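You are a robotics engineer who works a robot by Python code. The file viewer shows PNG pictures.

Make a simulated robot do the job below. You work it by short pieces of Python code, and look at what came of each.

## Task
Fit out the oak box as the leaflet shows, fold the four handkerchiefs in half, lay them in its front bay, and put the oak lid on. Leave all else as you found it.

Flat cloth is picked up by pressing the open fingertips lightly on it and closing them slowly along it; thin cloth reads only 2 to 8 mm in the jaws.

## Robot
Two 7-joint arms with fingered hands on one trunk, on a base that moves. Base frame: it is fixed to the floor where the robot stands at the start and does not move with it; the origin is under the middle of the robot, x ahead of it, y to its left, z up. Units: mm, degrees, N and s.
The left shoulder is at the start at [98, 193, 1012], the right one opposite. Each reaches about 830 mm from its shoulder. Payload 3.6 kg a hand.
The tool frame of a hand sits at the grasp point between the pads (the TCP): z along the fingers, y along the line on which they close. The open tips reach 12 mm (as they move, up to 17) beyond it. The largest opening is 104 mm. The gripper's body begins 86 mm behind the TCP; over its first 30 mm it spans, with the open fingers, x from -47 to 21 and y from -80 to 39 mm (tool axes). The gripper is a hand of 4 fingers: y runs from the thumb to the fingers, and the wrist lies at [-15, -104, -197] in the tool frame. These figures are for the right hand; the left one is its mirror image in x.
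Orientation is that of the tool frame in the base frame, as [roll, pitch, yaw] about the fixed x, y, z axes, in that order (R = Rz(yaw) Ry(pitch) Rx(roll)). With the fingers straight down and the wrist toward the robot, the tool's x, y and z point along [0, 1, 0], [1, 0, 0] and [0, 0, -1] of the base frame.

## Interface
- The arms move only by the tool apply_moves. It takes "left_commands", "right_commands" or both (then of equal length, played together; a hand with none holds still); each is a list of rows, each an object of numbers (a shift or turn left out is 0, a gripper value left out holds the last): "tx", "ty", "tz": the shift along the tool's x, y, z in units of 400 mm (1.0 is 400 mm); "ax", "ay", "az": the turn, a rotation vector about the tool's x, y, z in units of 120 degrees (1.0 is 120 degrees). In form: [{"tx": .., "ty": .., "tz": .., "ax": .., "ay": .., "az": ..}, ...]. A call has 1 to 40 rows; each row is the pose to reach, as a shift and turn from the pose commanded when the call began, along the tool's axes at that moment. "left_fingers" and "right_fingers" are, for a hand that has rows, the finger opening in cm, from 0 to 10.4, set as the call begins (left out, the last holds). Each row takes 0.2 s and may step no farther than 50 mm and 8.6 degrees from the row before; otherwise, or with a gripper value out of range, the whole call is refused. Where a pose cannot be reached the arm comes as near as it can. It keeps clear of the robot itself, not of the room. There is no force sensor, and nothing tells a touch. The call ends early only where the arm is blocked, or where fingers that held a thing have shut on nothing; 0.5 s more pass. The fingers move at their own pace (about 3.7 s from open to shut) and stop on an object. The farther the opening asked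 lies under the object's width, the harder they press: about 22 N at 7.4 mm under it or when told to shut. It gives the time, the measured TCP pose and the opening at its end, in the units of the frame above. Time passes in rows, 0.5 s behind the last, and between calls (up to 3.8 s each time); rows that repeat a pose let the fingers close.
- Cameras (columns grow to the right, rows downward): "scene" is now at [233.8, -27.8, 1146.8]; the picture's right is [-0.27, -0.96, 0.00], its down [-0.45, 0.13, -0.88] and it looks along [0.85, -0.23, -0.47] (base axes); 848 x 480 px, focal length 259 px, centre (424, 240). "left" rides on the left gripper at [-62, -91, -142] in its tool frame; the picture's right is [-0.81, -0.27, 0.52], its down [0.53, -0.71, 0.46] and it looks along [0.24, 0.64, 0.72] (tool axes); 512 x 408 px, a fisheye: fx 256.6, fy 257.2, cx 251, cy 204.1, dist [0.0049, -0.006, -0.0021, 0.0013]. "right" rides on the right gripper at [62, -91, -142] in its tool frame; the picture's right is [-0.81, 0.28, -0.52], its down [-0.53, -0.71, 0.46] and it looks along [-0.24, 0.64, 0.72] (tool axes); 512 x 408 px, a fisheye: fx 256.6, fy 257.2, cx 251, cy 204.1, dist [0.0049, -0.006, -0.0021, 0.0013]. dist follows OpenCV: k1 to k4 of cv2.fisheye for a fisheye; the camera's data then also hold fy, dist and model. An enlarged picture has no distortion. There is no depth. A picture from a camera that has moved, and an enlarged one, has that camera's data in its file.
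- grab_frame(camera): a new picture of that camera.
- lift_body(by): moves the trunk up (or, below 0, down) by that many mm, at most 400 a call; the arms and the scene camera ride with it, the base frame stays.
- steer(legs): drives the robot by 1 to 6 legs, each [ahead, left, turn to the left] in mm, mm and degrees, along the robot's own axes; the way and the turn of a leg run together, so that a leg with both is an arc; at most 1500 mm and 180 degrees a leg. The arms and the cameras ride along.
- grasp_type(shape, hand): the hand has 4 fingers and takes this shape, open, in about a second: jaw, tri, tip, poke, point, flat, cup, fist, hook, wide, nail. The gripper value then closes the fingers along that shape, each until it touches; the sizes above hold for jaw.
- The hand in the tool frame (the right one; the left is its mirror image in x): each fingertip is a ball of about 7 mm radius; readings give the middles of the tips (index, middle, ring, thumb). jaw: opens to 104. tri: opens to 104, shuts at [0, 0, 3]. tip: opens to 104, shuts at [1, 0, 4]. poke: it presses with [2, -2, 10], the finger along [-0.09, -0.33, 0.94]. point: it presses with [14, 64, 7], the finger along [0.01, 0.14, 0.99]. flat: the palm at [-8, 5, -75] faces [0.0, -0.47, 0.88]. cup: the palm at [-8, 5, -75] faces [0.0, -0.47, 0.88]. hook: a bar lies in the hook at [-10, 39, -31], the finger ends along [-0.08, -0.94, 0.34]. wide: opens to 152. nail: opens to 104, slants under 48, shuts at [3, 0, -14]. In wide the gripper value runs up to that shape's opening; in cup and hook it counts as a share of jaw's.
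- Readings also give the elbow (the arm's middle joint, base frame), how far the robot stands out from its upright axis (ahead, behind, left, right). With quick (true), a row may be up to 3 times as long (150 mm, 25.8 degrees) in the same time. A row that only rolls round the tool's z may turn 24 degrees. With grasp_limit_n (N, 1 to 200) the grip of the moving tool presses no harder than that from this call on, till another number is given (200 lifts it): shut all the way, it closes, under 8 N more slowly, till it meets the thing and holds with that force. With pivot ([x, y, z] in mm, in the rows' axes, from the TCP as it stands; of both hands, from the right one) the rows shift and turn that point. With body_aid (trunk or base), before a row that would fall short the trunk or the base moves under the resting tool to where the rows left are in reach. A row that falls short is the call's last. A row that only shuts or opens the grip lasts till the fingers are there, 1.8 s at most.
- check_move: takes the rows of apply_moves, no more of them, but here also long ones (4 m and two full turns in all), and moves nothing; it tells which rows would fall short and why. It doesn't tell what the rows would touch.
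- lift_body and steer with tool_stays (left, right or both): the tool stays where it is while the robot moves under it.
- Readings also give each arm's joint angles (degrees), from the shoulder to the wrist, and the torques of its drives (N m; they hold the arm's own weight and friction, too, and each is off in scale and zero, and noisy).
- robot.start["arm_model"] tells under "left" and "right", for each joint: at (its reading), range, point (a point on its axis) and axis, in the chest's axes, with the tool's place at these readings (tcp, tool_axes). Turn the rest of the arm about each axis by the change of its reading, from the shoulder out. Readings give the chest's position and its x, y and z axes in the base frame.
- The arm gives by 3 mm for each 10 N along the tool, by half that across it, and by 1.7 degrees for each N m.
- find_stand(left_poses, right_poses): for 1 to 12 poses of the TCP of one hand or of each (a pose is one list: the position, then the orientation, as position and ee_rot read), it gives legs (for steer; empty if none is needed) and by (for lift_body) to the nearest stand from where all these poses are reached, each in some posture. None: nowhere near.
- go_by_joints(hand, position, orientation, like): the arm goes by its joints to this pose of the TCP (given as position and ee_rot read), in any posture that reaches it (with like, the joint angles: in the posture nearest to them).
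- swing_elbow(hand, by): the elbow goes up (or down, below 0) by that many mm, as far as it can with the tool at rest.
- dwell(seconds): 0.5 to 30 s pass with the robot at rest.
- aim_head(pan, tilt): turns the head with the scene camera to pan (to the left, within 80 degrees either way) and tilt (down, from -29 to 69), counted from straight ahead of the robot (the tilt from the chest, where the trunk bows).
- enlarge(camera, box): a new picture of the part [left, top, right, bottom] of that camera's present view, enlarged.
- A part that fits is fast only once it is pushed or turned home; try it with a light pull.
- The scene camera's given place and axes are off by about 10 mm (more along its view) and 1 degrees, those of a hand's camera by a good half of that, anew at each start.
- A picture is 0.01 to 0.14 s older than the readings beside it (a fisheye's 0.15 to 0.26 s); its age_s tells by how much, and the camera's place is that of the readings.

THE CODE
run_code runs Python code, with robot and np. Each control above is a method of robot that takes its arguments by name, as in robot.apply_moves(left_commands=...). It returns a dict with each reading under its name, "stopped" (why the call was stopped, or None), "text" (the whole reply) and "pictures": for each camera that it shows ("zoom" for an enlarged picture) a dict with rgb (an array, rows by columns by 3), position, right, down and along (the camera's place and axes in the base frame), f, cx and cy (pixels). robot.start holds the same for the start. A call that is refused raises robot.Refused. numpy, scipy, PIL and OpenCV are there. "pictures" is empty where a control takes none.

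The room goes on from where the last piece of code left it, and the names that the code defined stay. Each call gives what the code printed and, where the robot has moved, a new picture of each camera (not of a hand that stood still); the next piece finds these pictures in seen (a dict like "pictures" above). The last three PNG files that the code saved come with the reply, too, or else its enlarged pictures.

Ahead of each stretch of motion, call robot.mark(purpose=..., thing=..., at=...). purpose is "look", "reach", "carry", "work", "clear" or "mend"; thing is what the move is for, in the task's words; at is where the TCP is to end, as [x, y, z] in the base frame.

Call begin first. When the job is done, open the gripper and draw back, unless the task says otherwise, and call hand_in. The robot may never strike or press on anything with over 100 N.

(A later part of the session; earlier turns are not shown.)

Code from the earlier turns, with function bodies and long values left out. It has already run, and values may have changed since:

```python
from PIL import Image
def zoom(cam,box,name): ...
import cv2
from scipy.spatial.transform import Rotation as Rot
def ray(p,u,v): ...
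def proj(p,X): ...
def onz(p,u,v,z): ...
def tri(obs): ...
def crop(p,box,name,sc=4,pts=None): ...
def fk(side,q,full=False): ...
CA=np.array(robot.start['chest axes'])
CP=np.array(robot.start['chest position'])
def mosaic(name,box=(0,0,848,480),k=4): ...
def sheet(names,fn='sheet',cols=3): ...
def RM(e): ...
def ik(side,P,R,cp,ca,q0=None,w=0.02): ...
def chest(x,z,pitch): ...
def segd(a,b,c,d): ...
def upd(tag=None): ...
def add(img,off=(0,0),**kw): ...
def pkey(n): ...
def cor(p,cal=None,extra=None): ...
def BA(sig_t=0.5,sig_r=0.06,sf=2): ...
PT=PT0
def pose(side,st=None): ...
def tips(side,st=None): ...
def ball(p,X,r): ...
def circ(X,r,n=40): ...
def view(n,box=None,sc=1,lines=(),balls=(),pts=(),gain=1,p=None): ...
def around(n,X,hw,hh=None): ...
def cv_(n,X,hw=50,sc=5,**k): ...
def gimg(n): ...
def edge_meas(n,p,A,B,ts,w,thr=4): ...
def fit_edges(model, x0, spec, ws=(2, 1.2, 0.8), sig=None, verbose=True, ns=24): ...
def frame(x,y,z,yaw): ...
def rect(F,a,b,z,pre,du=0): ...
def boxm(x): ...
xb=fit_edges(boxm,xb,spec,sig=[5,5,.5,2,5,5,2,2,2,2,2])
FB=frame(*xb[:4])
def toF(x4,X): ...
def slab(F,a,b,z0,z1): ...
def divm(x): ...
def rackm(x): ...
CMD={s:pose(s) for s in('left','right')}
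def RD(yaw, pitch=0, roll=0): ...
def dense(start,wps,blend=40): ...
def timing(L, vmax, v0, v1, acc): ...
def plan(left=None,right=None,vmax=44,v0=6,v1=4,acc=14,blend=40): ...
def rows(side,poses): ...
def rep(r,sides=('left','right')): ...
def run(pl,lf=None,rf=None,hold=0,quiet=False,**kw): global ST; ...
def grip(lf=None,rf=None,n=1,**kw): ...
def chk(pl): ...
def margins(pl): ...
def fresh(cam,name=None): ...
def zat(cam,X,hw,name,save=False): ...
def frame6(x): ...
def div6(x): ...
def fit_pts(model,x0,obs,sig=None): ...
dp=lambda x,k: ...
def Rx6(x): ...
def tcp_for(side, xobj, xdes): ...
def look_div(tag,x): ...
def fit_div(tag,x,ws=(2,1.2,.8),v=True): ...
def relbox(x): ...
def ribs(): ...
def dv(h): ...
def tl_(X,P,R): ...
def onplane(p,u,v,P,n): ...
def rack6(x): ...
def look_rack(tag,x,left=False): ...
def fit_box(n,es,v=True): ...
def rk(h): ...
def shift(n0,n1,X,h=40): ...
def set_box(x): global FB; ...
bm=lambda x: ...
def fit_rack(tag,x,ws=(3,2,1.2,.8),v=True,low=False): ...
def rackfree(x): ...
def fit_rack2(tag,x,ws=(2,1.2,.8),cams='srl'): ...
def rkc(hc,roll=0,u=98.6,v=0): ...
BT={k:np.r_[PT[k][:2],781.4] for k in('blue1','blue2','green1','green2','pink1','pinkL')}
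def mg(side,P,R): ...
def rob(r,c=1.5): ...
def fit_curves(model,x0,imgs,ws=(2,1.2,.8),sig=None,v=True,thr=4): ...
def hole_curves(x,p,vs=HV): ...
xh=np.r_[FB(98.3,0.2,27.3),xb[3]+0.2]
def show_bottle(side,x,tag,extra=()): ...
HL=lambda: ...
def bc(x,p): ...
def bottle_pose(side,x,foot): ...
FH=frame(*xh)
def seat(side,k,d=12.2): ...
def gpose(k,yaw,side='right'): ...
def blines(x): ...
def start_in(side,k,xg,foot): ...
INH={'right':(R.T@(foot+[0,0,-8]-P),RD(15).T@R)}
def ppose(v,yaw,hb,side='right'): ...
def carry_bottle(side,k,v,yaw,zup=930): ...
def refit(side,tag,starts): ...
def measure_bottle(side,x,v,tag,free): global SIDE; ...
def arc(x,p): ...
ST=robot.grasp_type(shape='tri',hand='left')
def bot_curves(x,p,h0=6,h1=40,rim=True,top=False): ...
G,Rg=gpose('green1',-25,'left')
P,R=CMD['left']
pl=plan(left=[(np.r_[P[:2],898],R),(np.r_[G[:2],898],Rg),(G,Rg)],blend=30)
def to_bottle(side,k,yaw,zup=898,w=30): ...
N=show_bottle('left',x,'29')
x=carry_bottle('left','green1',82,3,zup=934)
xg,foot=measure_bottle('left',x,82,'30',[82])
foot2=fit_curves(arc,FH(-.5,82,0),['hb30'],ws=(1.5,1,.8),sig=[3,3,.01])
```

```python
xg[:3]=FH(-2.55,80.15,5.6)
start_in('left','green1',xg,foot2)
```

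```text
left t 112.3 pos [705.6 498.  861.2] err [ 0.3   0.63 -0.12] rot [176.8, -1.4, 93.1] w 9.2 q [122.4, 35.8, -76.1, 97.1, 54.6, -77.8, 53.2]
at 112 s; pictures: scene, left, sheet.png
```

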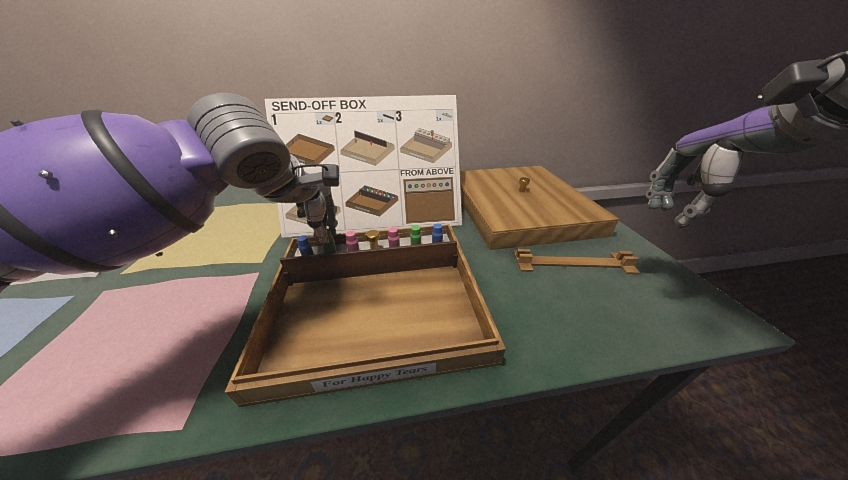

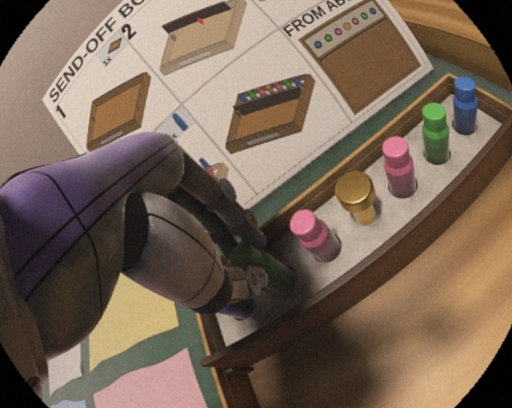

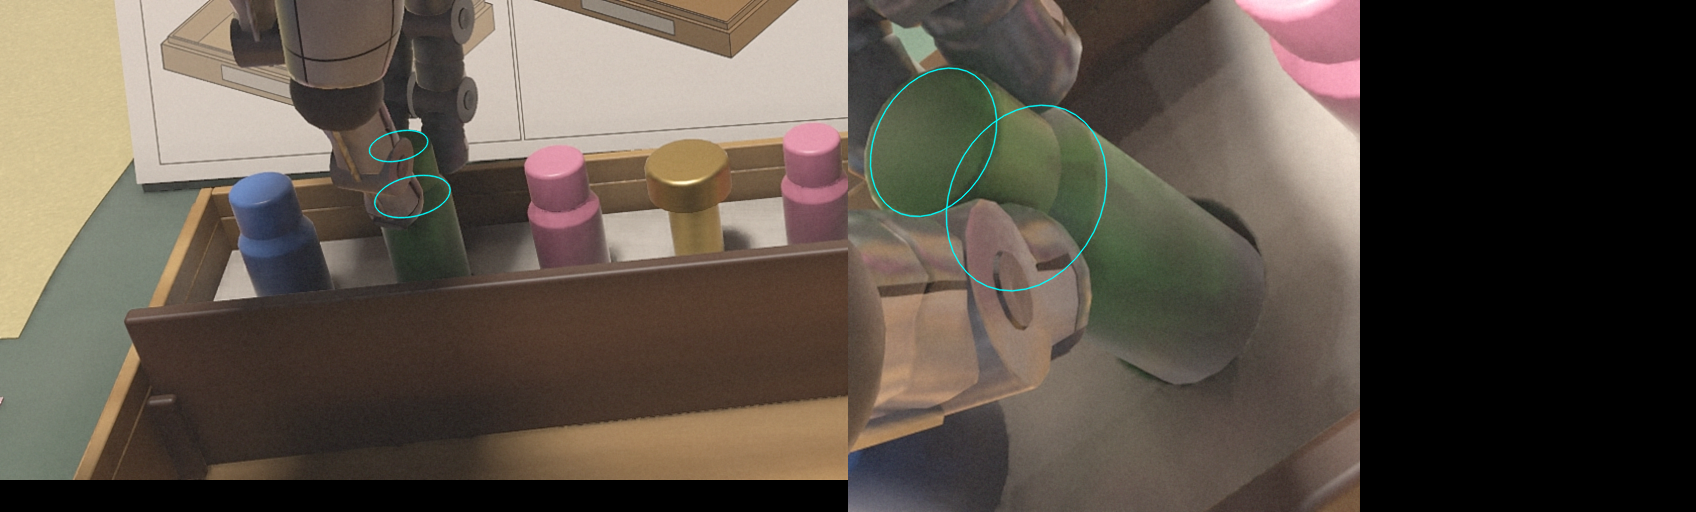

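```python
seat('left','green1',11.3)
def ortho(n,U=(-220,450),V=(-200,850),z=782,k=1.2,p=None):
    p=p or cor(n);uu=np.arange(U[1],U[0],-1/k);vv=np.arange(V[1],V[0],-1/k);A,B=np.meshgrid(uu,vv,indexing='ij')
    X=FB(np.c_[A.ravel(),B.ravel(),np.full(A.size,z-xb[2])]);q=proj(p,X).astype(np.float32)-.5
    q[((X-p['position'])@p['along'])<1]=-9
    return cv2.remap(p['rgb'],q[:,0].reshape(A.shape),q[:,1].reshape(A.shape),cv2.INTER_LINEAR)
def grid(im,U,V,k,step=50):
    im=im.copy()
    for u in range(int(np.ceil(U[0]/step))*step,int(U[1]),step):
        y=int(round((U[1]-u)*k));im[y:y+1,::4]=(0,255,255);cv2.putText(im,str(u),(2,y-2),0,.4,(255,255,0),1)
    for v in range(int(np.ceil(V[0]/step))*step,int(V[1]),step):
        x=int(round((V[1]-v)*k));im[::4,x:x+1]=(0,255,255);cv2.putText(im,str(v),(x+2,12),0,.4,(255,255,0),1)
    return im
U,V=(-220,450),(150,850)
sheet([grid(ortho(n,U,V),U,V,1.2) for n in('z6','m3','l3','m2')],cols=2)
for k in('lfBL','lfTL','lfBR'):print(k,toF(xb,PT[k]))
```

```text
left t 113.3 pos [705.6 497.2 850.5] err [ 0.3  -0.17  0.48] rot [176.7, -1.3, 93.1] w 9.5 q [122.9, 36.2, -78.4, 97.4, 54.4, -76.1, 54.6]
left t 114.7 pos [705.6 497.3 850.1] err [ 0.3  -0.07  0.08] rot [176.8, -1.3, 93.1] w 28.6 q [122.8, 36.2, -78.4, 97.4, 54.4, -76.1, 54.5]
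lfBL [214.81 212.12   4.38]
lfTL [361.87 205.54 264.8 ]
lfBR [ 199.26 -207.67    3.42]
at 115 s; pictures: scene, left, sheet.png
```

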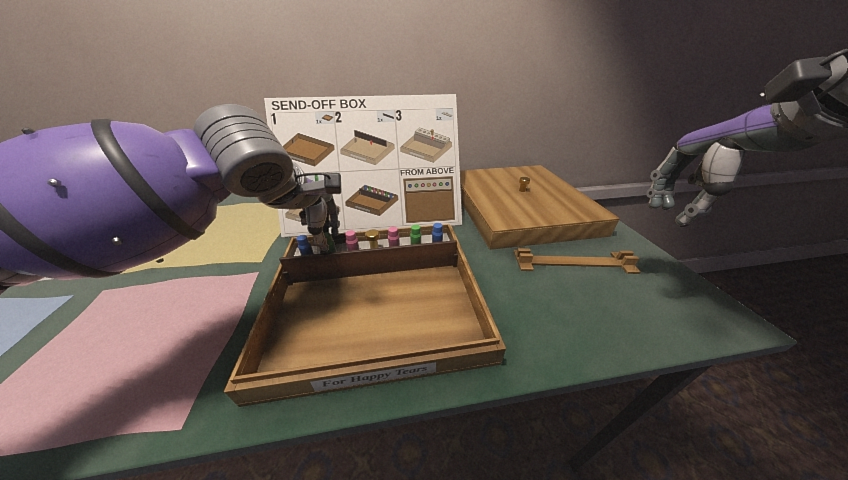

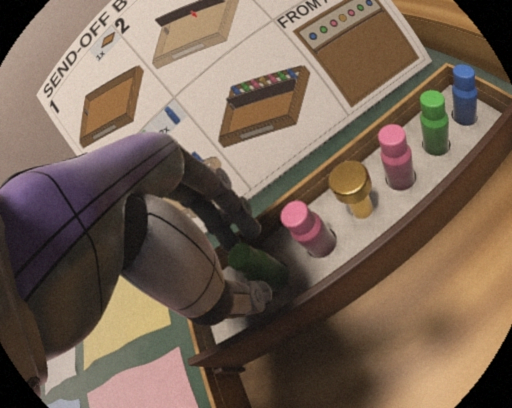

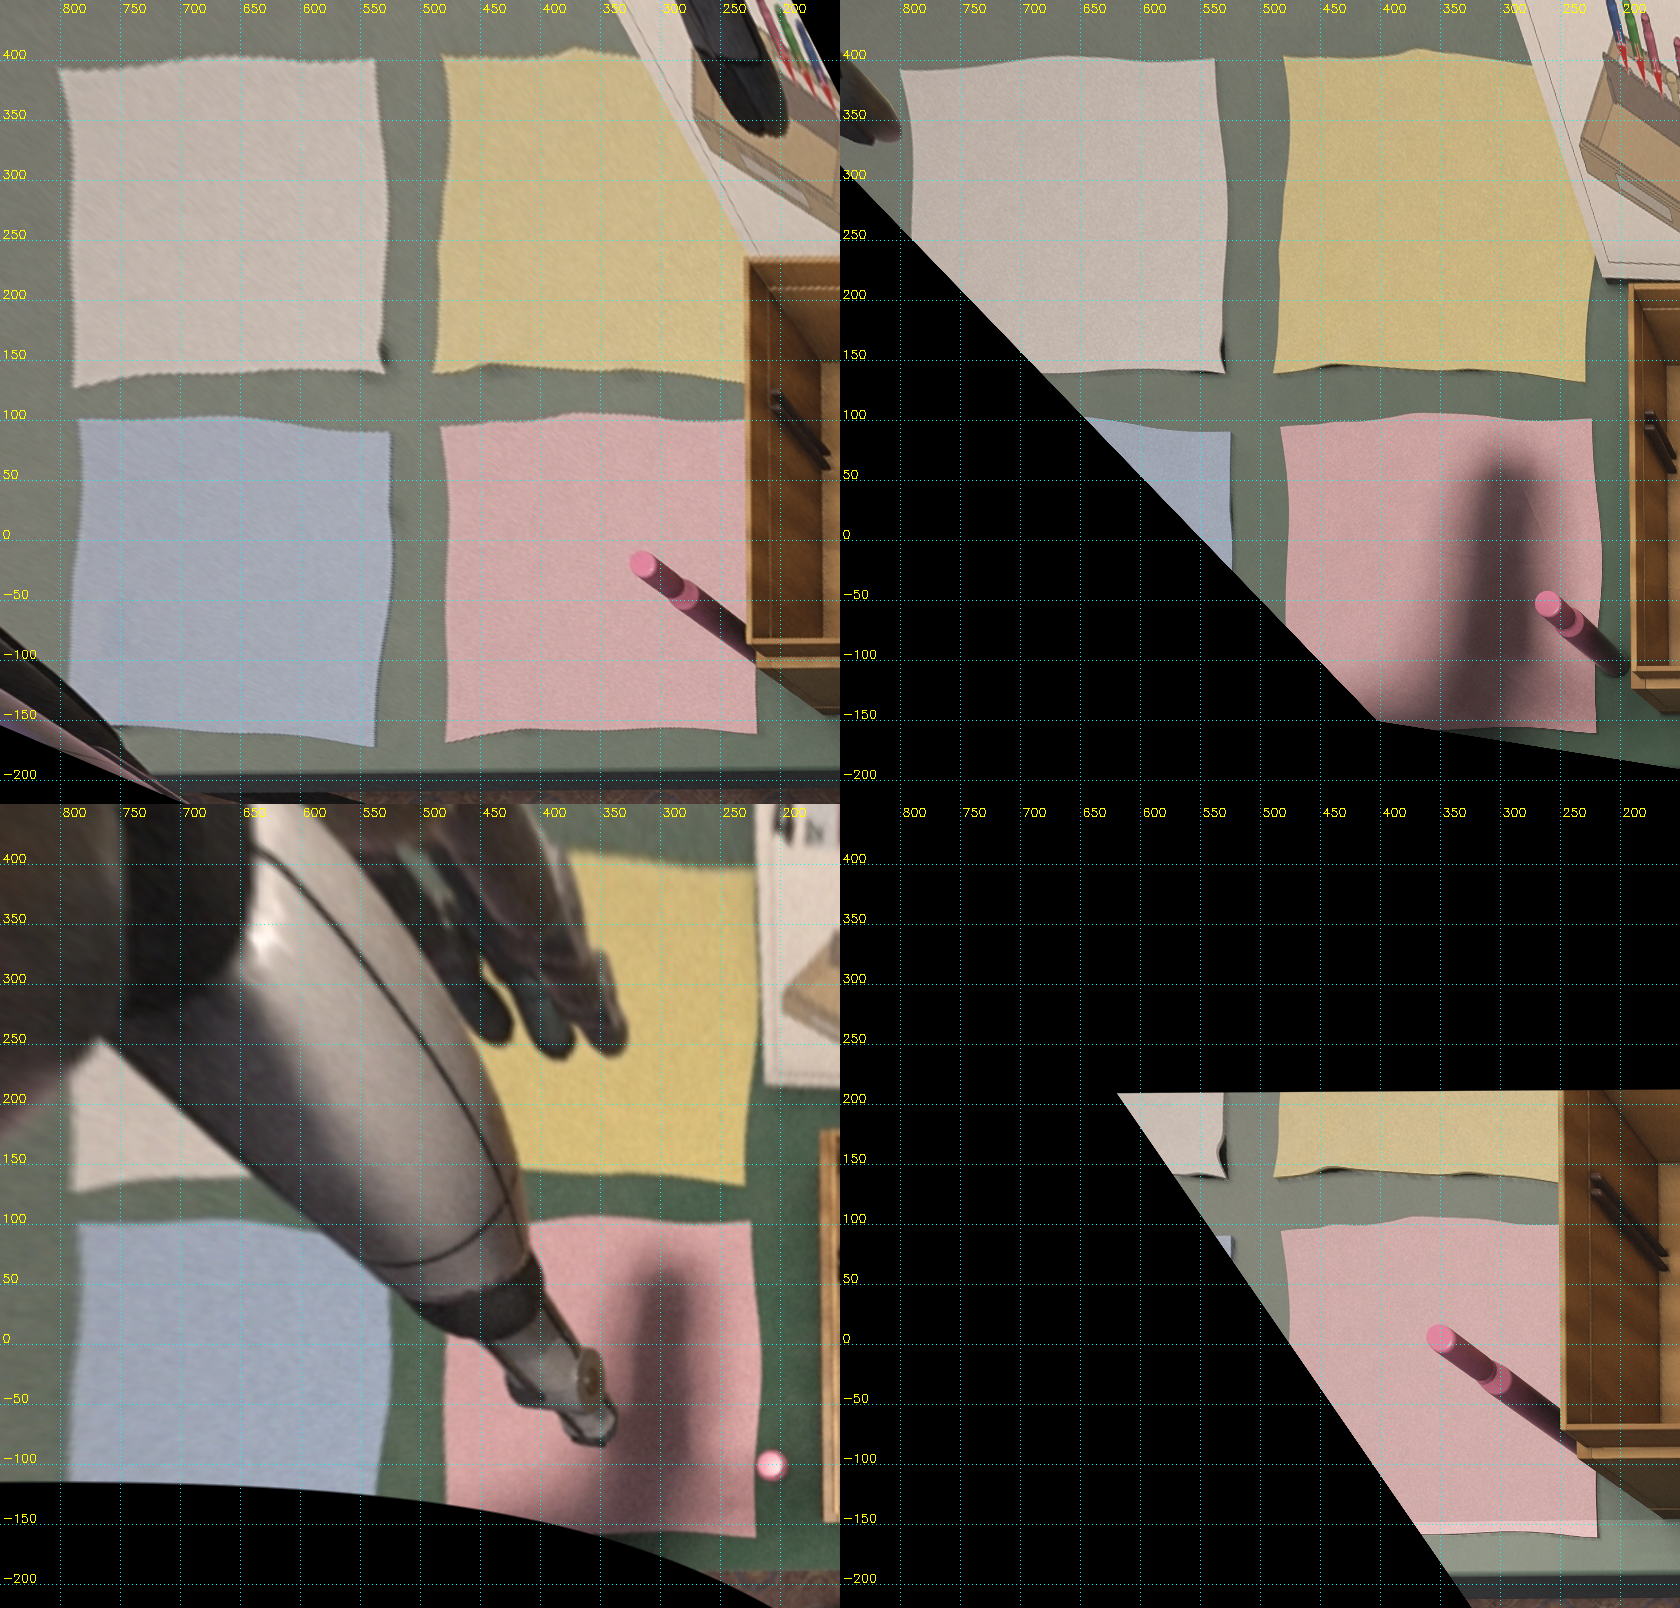

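```python
YB=xb[3]
def stand_chest(U0,V0,dyaw=0):
    Rz=Rot.from_euler('z',YB+dyaw,degrees=True).as_matrix();o=FB(U0,V0,0);o[2]=0
    return o+Rz@CP,CA@Rz.T
def test_stand(U0,V0,PP,toe=6,dyaw=0):
    cp,ca=stand_chest(U0,V0,dyaw);o=[]
    for (u,v,h) in PP:
        m=[]
        for s,sg in(('left',1),('right',-1)):
            q,ep,er,mm=ik(s,FB(u,v+sg*106,h),RD(YB-sg*toe),cp,ca,ST[s+'_joint angles']);m.append(round(mm) if ep<1 else -round(ep))
        o.append(tuple(m))
    return o
PP=[(-31,346,11),(-31,346,185),(-100,0,185),(-100,0,125),(10,0,25),(10,0,100)]
for U0 in(-548,-580):
    for V0 in(130,175,220):print(U0,V0,test_stand(U0,V0,PP))
print('blue',[test_stand(-548,V0,[(-32,657,11),(-32,657,185)]) for V0 in(450,500,657)])
print('white',[(U0,test_stand(U0,657,[(268,660,11),(268,660,185),(150,660,185)])) for U0 in(-400,-430,-460)])
print(toF(xb,[88.9,285.5,0]))
```

```text
-548 130 [(24, 24), (31, 21), (10, 12), (11, 6), (27, 27), (23, 28)]
-548 175 [(20, 25), (28, 21), (9, 15), (10, 10), (26, 30), (22, 31)]
-548 220 [(18, 26), (25, 21), (9, 19), (9, 14), (26, 26), (22, 22)]
-580 130 [(31, 29), (31, 24), (12, 18), (14, 13), (31, 35), (26, 35)]
-580 175 [(28, 29), (29, 23), (11, 21), (13, 16), (30, 32), (25, 28)]
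-580 220 [(25, 30), (27, 24), (11, 23), (12, 20), (28, 23), (26, 19)]
blue [[(23, 24), (30, 21)], [(19, 25), (27, 21)], [(17, 17), (19, 25)]]
white [(-400, [(46, 40), (30, 30), (21, 27)]), (-430, [(48, 40), (33, 31), (23, 29)]), (-460, [(49, 34), (35, 24), (26, 30)])]
[-548.34  -30.21 -781.4 ]
at 115 s; pictures: none, as the robot has not moved
```

```python
TOE=5
RL,RR=RD(YB-TOE),RD(YB+TOE)
gL,gR=(-33.5,453),(-29,240)
robot.mark(purpose="reach", thing="pink handkerchief", at=FB(*gR,11).tolist())
ST=robot.grasp_type(shape='jaw',hand='right')
P,R=CMD['left'];Pr,Rr=CMD['right']
pl=plan(left=[(P+[0,0,55],R),(FB(gL[0]+12,gL[1]-205,112),RD(YB+1.2-TOE))],right=[(FB(gR[0]+12,gR[1]-205,112),RD(YB+1.2+TOE))],blend=25)
margins(pl);chk(pl)
run(pl,rf=44)
ST=robot.grasp_type(shape='jaw',hand='left')
def after_base(r,old):
    global ST
    ST=r
    for s in CMD:CMD[s]=pose(s)
    print('t',r['t'],'base',r['robot x, y, heading'],toF(xb,np.r_[r['robot x, y, heading'][:2],0]),r['stopped'],{s:toF(xb,CMD[s][0]) for s in CMD})
after_base(robot.steer(legs=[[-10,205,-1.2]]),None)
ST=robot.aim_head(pan=0,tilt=42)
```

```text
left [38, 37, 36, 34, 34, 34, 34, 33, 30, 28, 27, 25, 25, 25] [124.  71. -71. 119.  72. -78.  44.]
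right [28, 26, 22, 20, 18, 17, 18, 20, 22, 23, 23, 23, 24, 24] [ 136.   18.  -85.  107. -117.   91.  -97.]
14 rows: every row is in reach
left fingertips at the last pose, as now bent (base frame): [[588.0, 636.0, 889.0], [587.0, 653.0, 889.0], [556.0, 667.0, 949.0], [543.0, 641.0, 890.0]]
right fingertips at the last pose, as now bent (base frame): [[658.0, 454.0, 890.0], [662.0, 438.0, 889.0], [661.0, 421.0, 891.0], [546.0, 418.0, 892.0]]
left t 119.1 pos [565.4 642.8 893.2] err [-0.1  -0.22 -0.2 ] rot [179.9, -0.1, 95.0] w 28.6 q [123.1, 71.0, -69.9, 119.6, 71.4, -77.6, 43.6]
right t 119.1 pos [603.  433.5 893.5] err [-0.4   0.13  0.1 ] rot [-180.0, 0.0, 105.1] w 44.5 q [138.3, 17.9, -87.6, 106.8, -115.0, 88.6, -96.0]
t 122.9 base [45.1, 487.4, 9.0] [-559.88  176.06 -781.4 ] None {'left': array([-27.42, 439.28, 111.9 ]), 'right': array([-27.06, 226.38, 112.2 ])}
at 125 s; pictures: scene, right, left
```

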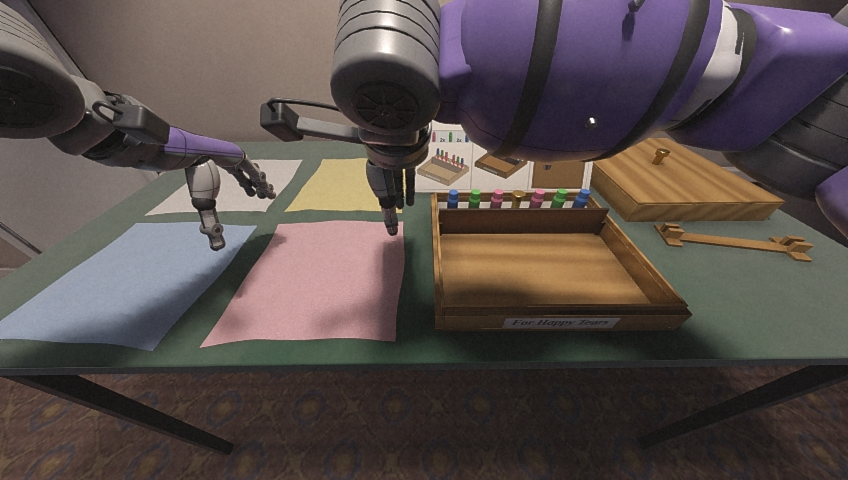

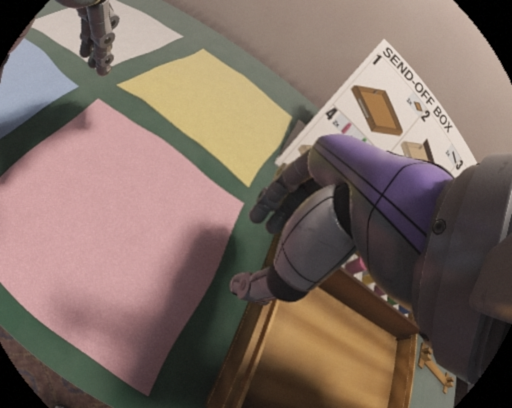

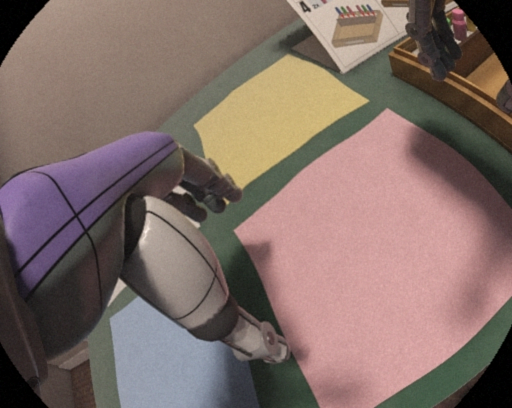

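```python
mosaic('m31',(0,120,848,360));fresh('left','l31');fresh('right','r31')
U,V=(-220,450),(-200,850)
Image.fromarray(grid(ortho('m31',U,V,k=1.5),U,V,1.5)).save('a.png')
L=list(boxm(xb).values())
Image.fromarray(view('m31',(1650,220,2850,880),1.2,lines=L)).save('b.png')
```

```text
at 131 s; pictures: a.png, b.png
```

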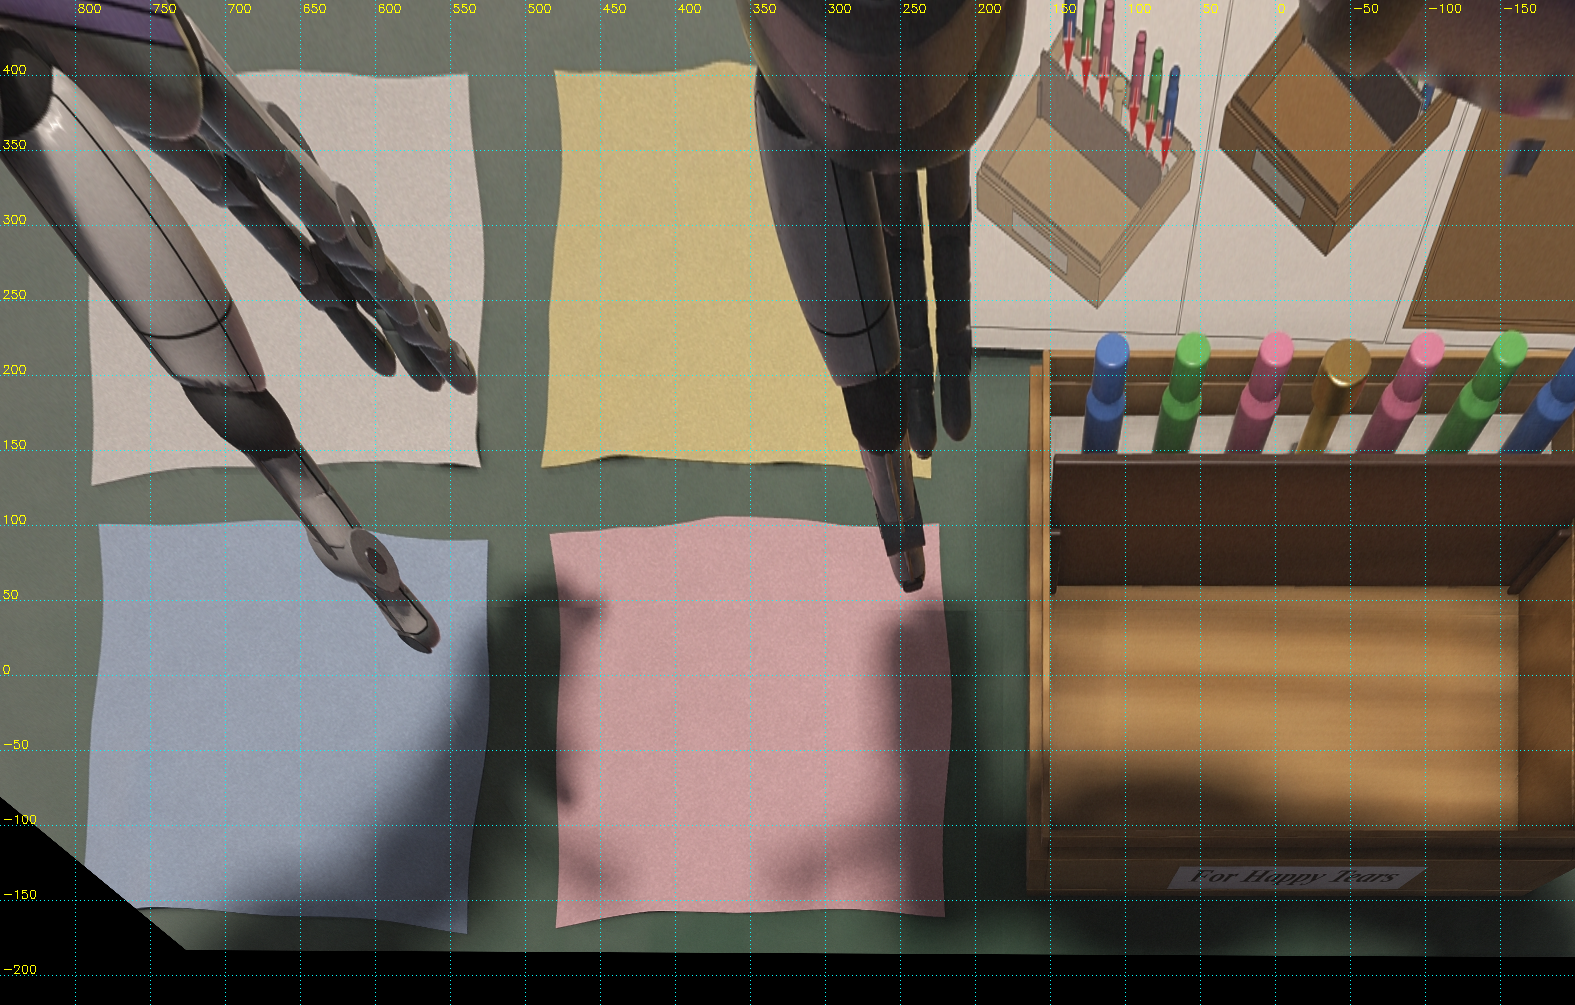

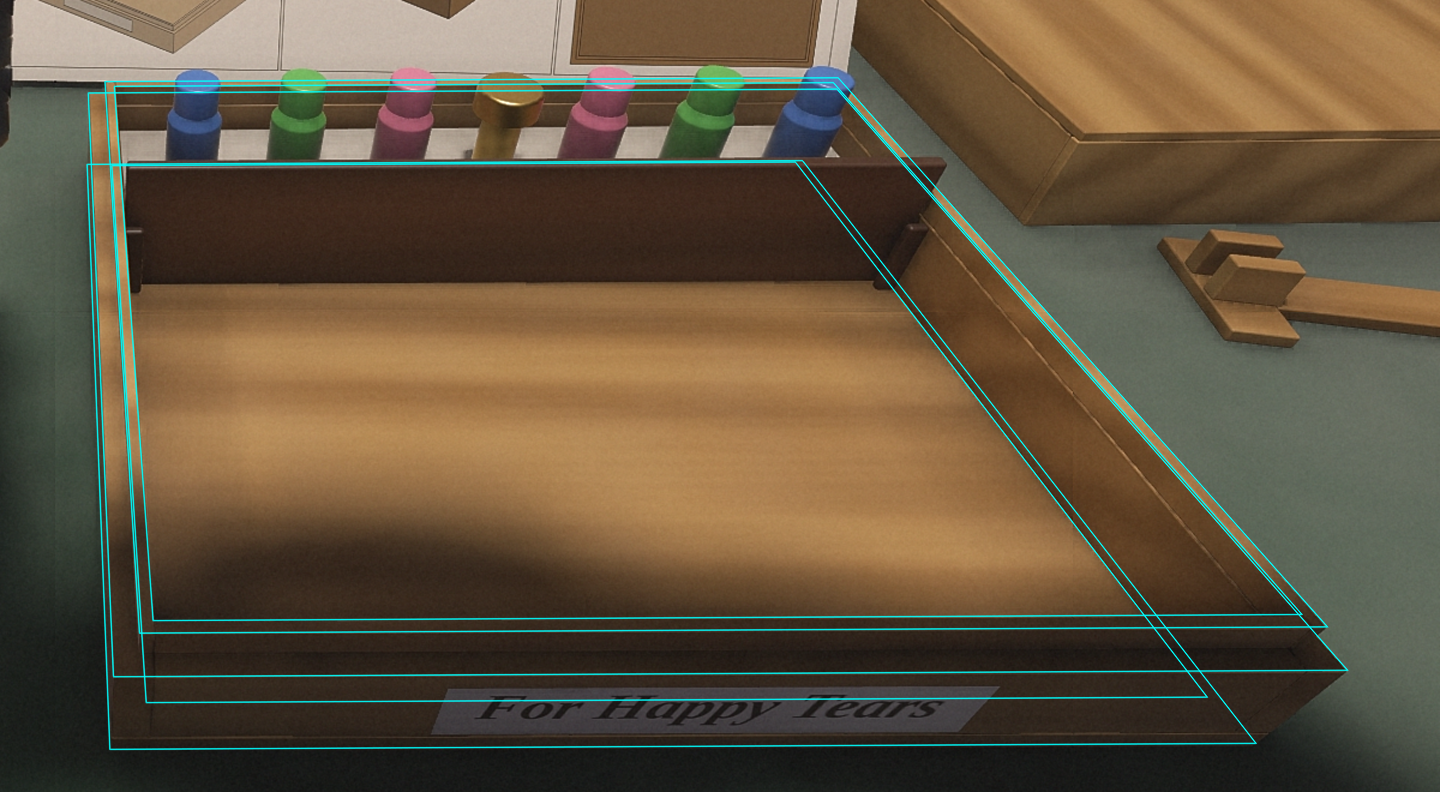

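```python
H0=11.0
def pad(pl,n):
    # stretch a plan to n rows
    return pl
pl=plan(left=[(FB(*gL,50),RL),(FB(*gL,H0),RL)],right=[(FB(*gR,50),RR),(FB(*gR,H0),RR)],vmax=16,v0=5,v1=2.5,acc=5);print(len(pl['left']))
robot.mark(purpose="reach", thing="pink handkerchief", at=FB(*gR,H0).tolist())
run(pl,lf=44,rf=44)
def tipsB(s):return np.array([toF(xb,t) for t in tips(s)])
def look_pinch(tag,hw=50):
    N=[]
    for s in('left','right'):
        P=pose(s)[0];zat('scene',P,70,'s'+s[0]+tag);N.append('s'+s[0]+tag)
    for s in('left','right'):
        P=pose(s)[0];zat(s,P,hw,s[0]+'p'+tag);N.append(s[0]+'p'+tag)
    sheet([view(n,gain=1.3) for n in N],cols=2)
for s in('left','right'):print(tipsB(s).round(1).tolist(),ST[s+'_joint torques'])
look_pinch('32')
```

```text
9
left t 133.9 pos [521.4 844.3 792.2] err [-0.04  0.71 -0.2 ] rot [179.9, -0.1, 93.9] w 45.2 q [109.5, 75.4, -74.6, 121.8, 59.2, -63.5, 46.8]
right t 133.9 pos [558.9 634.5 792.5] err [-0.45  0.56  0.1 ] rot [-180.0, 0.0, 104.0] w 44.5 q [128.8, 15.4, -95.8, 107.0, -127.3, 83.4, -89.3]
[[-4.8, 445.0, 6.6], [-3.6, 462.7, 7.6], [-1.3, 479.8, 10.2], [-63.3, 456.0, 7.6]] [9.22, 2.51, 6.37, 0.61, -0.25, 0.42, 0.06]
[[-1.0, 249.1, 6.6], [0.7, 232.8, 6.7], [3.6, 216.1, 11.2], [-58.9, 238.1, 8.0]] [14.7, -0.69, 6.35, -1.11, -0.85, -0.16, 0.18]
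at 134 s; pictures: scene, right, left, sheet.png
```

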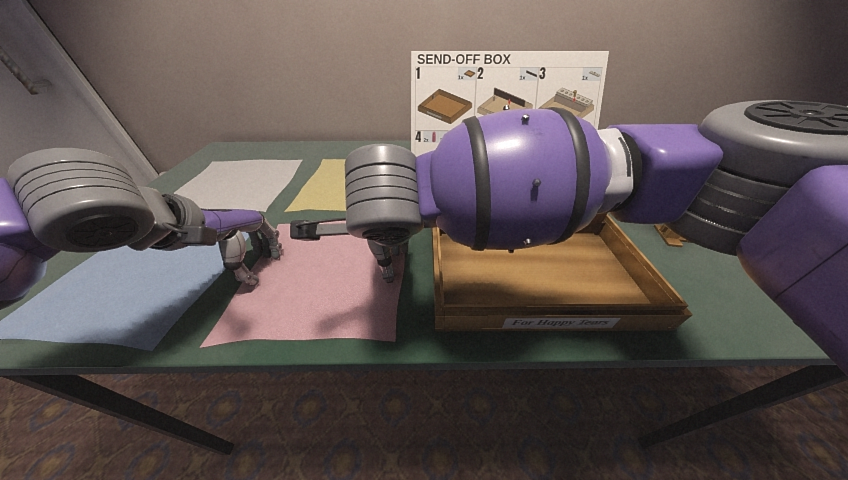

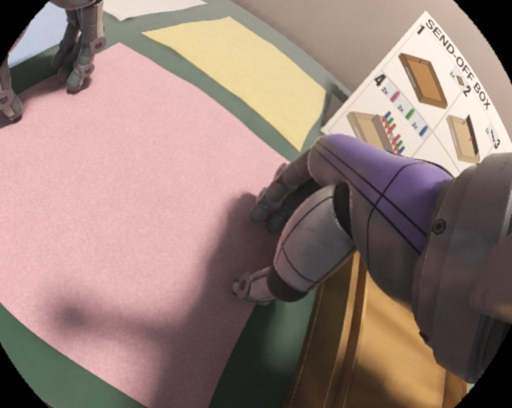

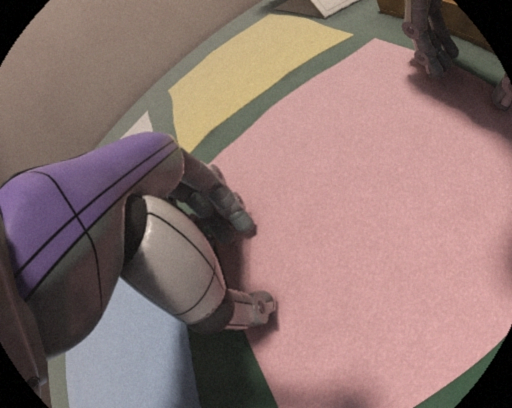

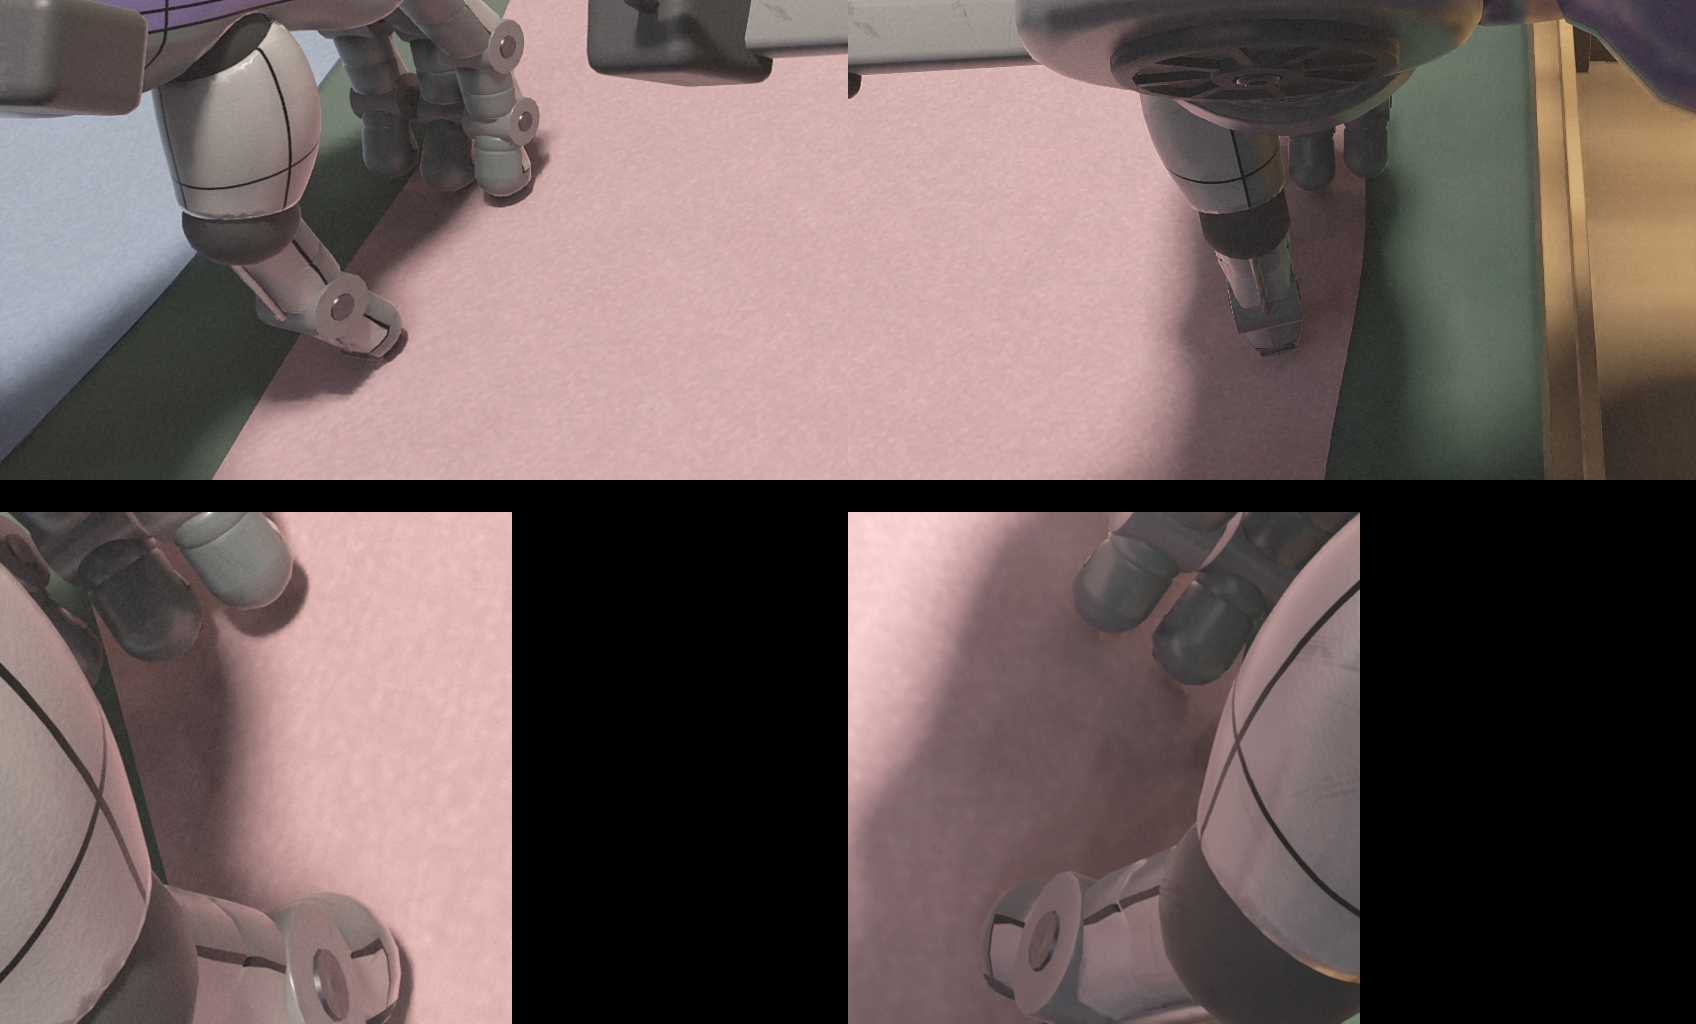

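```python
H0=8.5
run({'left':[(FB(*gL,H0),RL)],'right':[(FB(*gR,H0),RR)]})
for s in('left','right'):print(tipsB(s).round(1).tolist(),ST[s+'_joint torques'])
look_pinch('33')
```

```text
left t 134.5 pos [521.4 844.3 792.1] err [-0.04  0.71  2.2 ] rot [179.8, -0.1, 93.9] w 44.9 q [109.4, 75.3, -74.6, 121.8, 59.0, -63.4, 46.8]
right t 134.5 pos [559.1 634.6 791.9] err [-0.25  0.66  2.  ] rot [179.8, -0.1, 104.0] w 44.9 q [128.7, 15.4, -95.9, 107.0, -127.6, 83.3, -89.2]
[[-4.8, 445.0, 6.6], [-2.4, 462.0, 6.6], [-1.3, 479.8, 10.2], [-63.3, 456.0, 7.5]] [7.77, 1.89, 5.53, 1.15, -0.03, 0.21, 0.02]
[[-0.8, 249.2, 6.1], [1.0, 232.9, 6.2], [3.8, 216.1, 10.7], [-58.7, 238.1, 7.3]] [13.35, -0.58, 5.28, -0.86, -0.48, -0.15, 0.13]
at 135 s; pictures: scene, sheet.png
```

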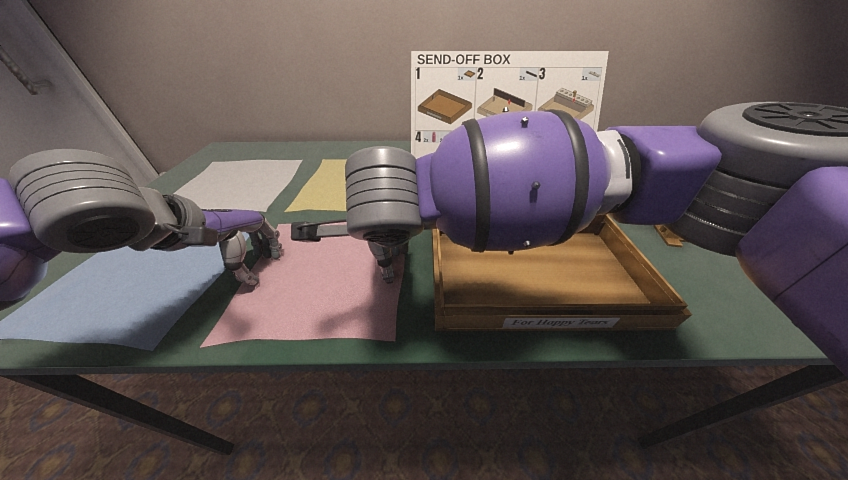

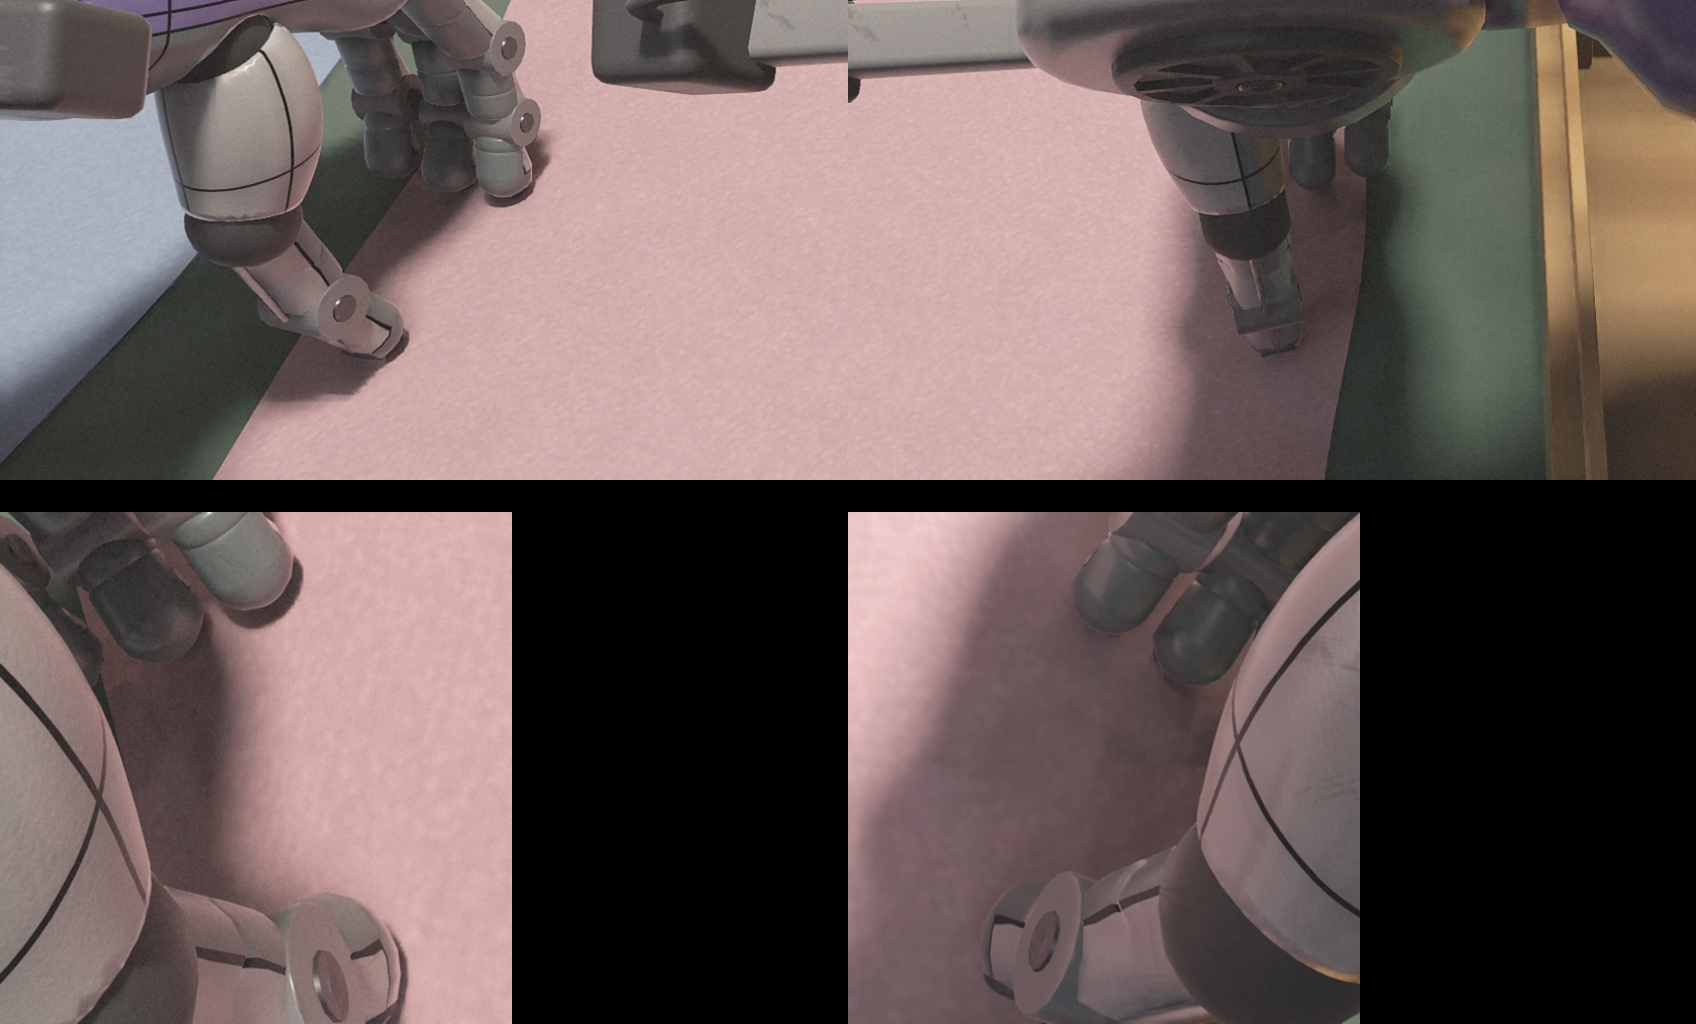

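```python
robot.mark(purpose="work", thing="pink handkerchief (pinch its midline)", at=FB(*gR,9).tolist())
grip(lf=0,rf=0,grasp_limit_n=20)
for s in('left','right'):print(tipsB(s).round(1).tolist(),ST[s+'_fingertips'])
look_pinch('34')
```

```text
left t 137.2 pos [521.3 843.8 790.7] err [-0.14  0.21  0.8 ] rot [179.8, -0.1, 93.9] w 0.0 q [109.3, 75.3, -74.7, 121.8, 58.8, -63.3, 47.0]
right t 137.2 pos [558.5 634.8 791.1] err [-0.85  0.86  1.2 ] rot [-180.0, -0.1, 104.0] w 0.0 q [128.7, 15.4, -95.9, 107.0, -127.5, 83.3, -89.3]
[[-36.5, 445.9, 6.8], [-34.6, 463.3, 6.9], [-30.2, 481.3, 9.6], [-39.4, 454.6, 9.5]] [[-7.6, -2.2, 2.5], [9.9, -1.9, 2.4], [28.3, 0.9, -0.2], [0.8, -5.9, -0.2]]
[[-29.9, 247.4, 6.3], [-29.4, 230.3, 6.4], [-27.7, 214.1, 9.9], [-33.4, 238.6, 8.9]] [[6.4, 0.4, 3.4], [-10.7, -0.6, 3.3], [-27.0, -0.3, -0.2], [-2.1, -3.9, 0.8]]
at 138 s; pictures: scene, right, left, sheet.png
```

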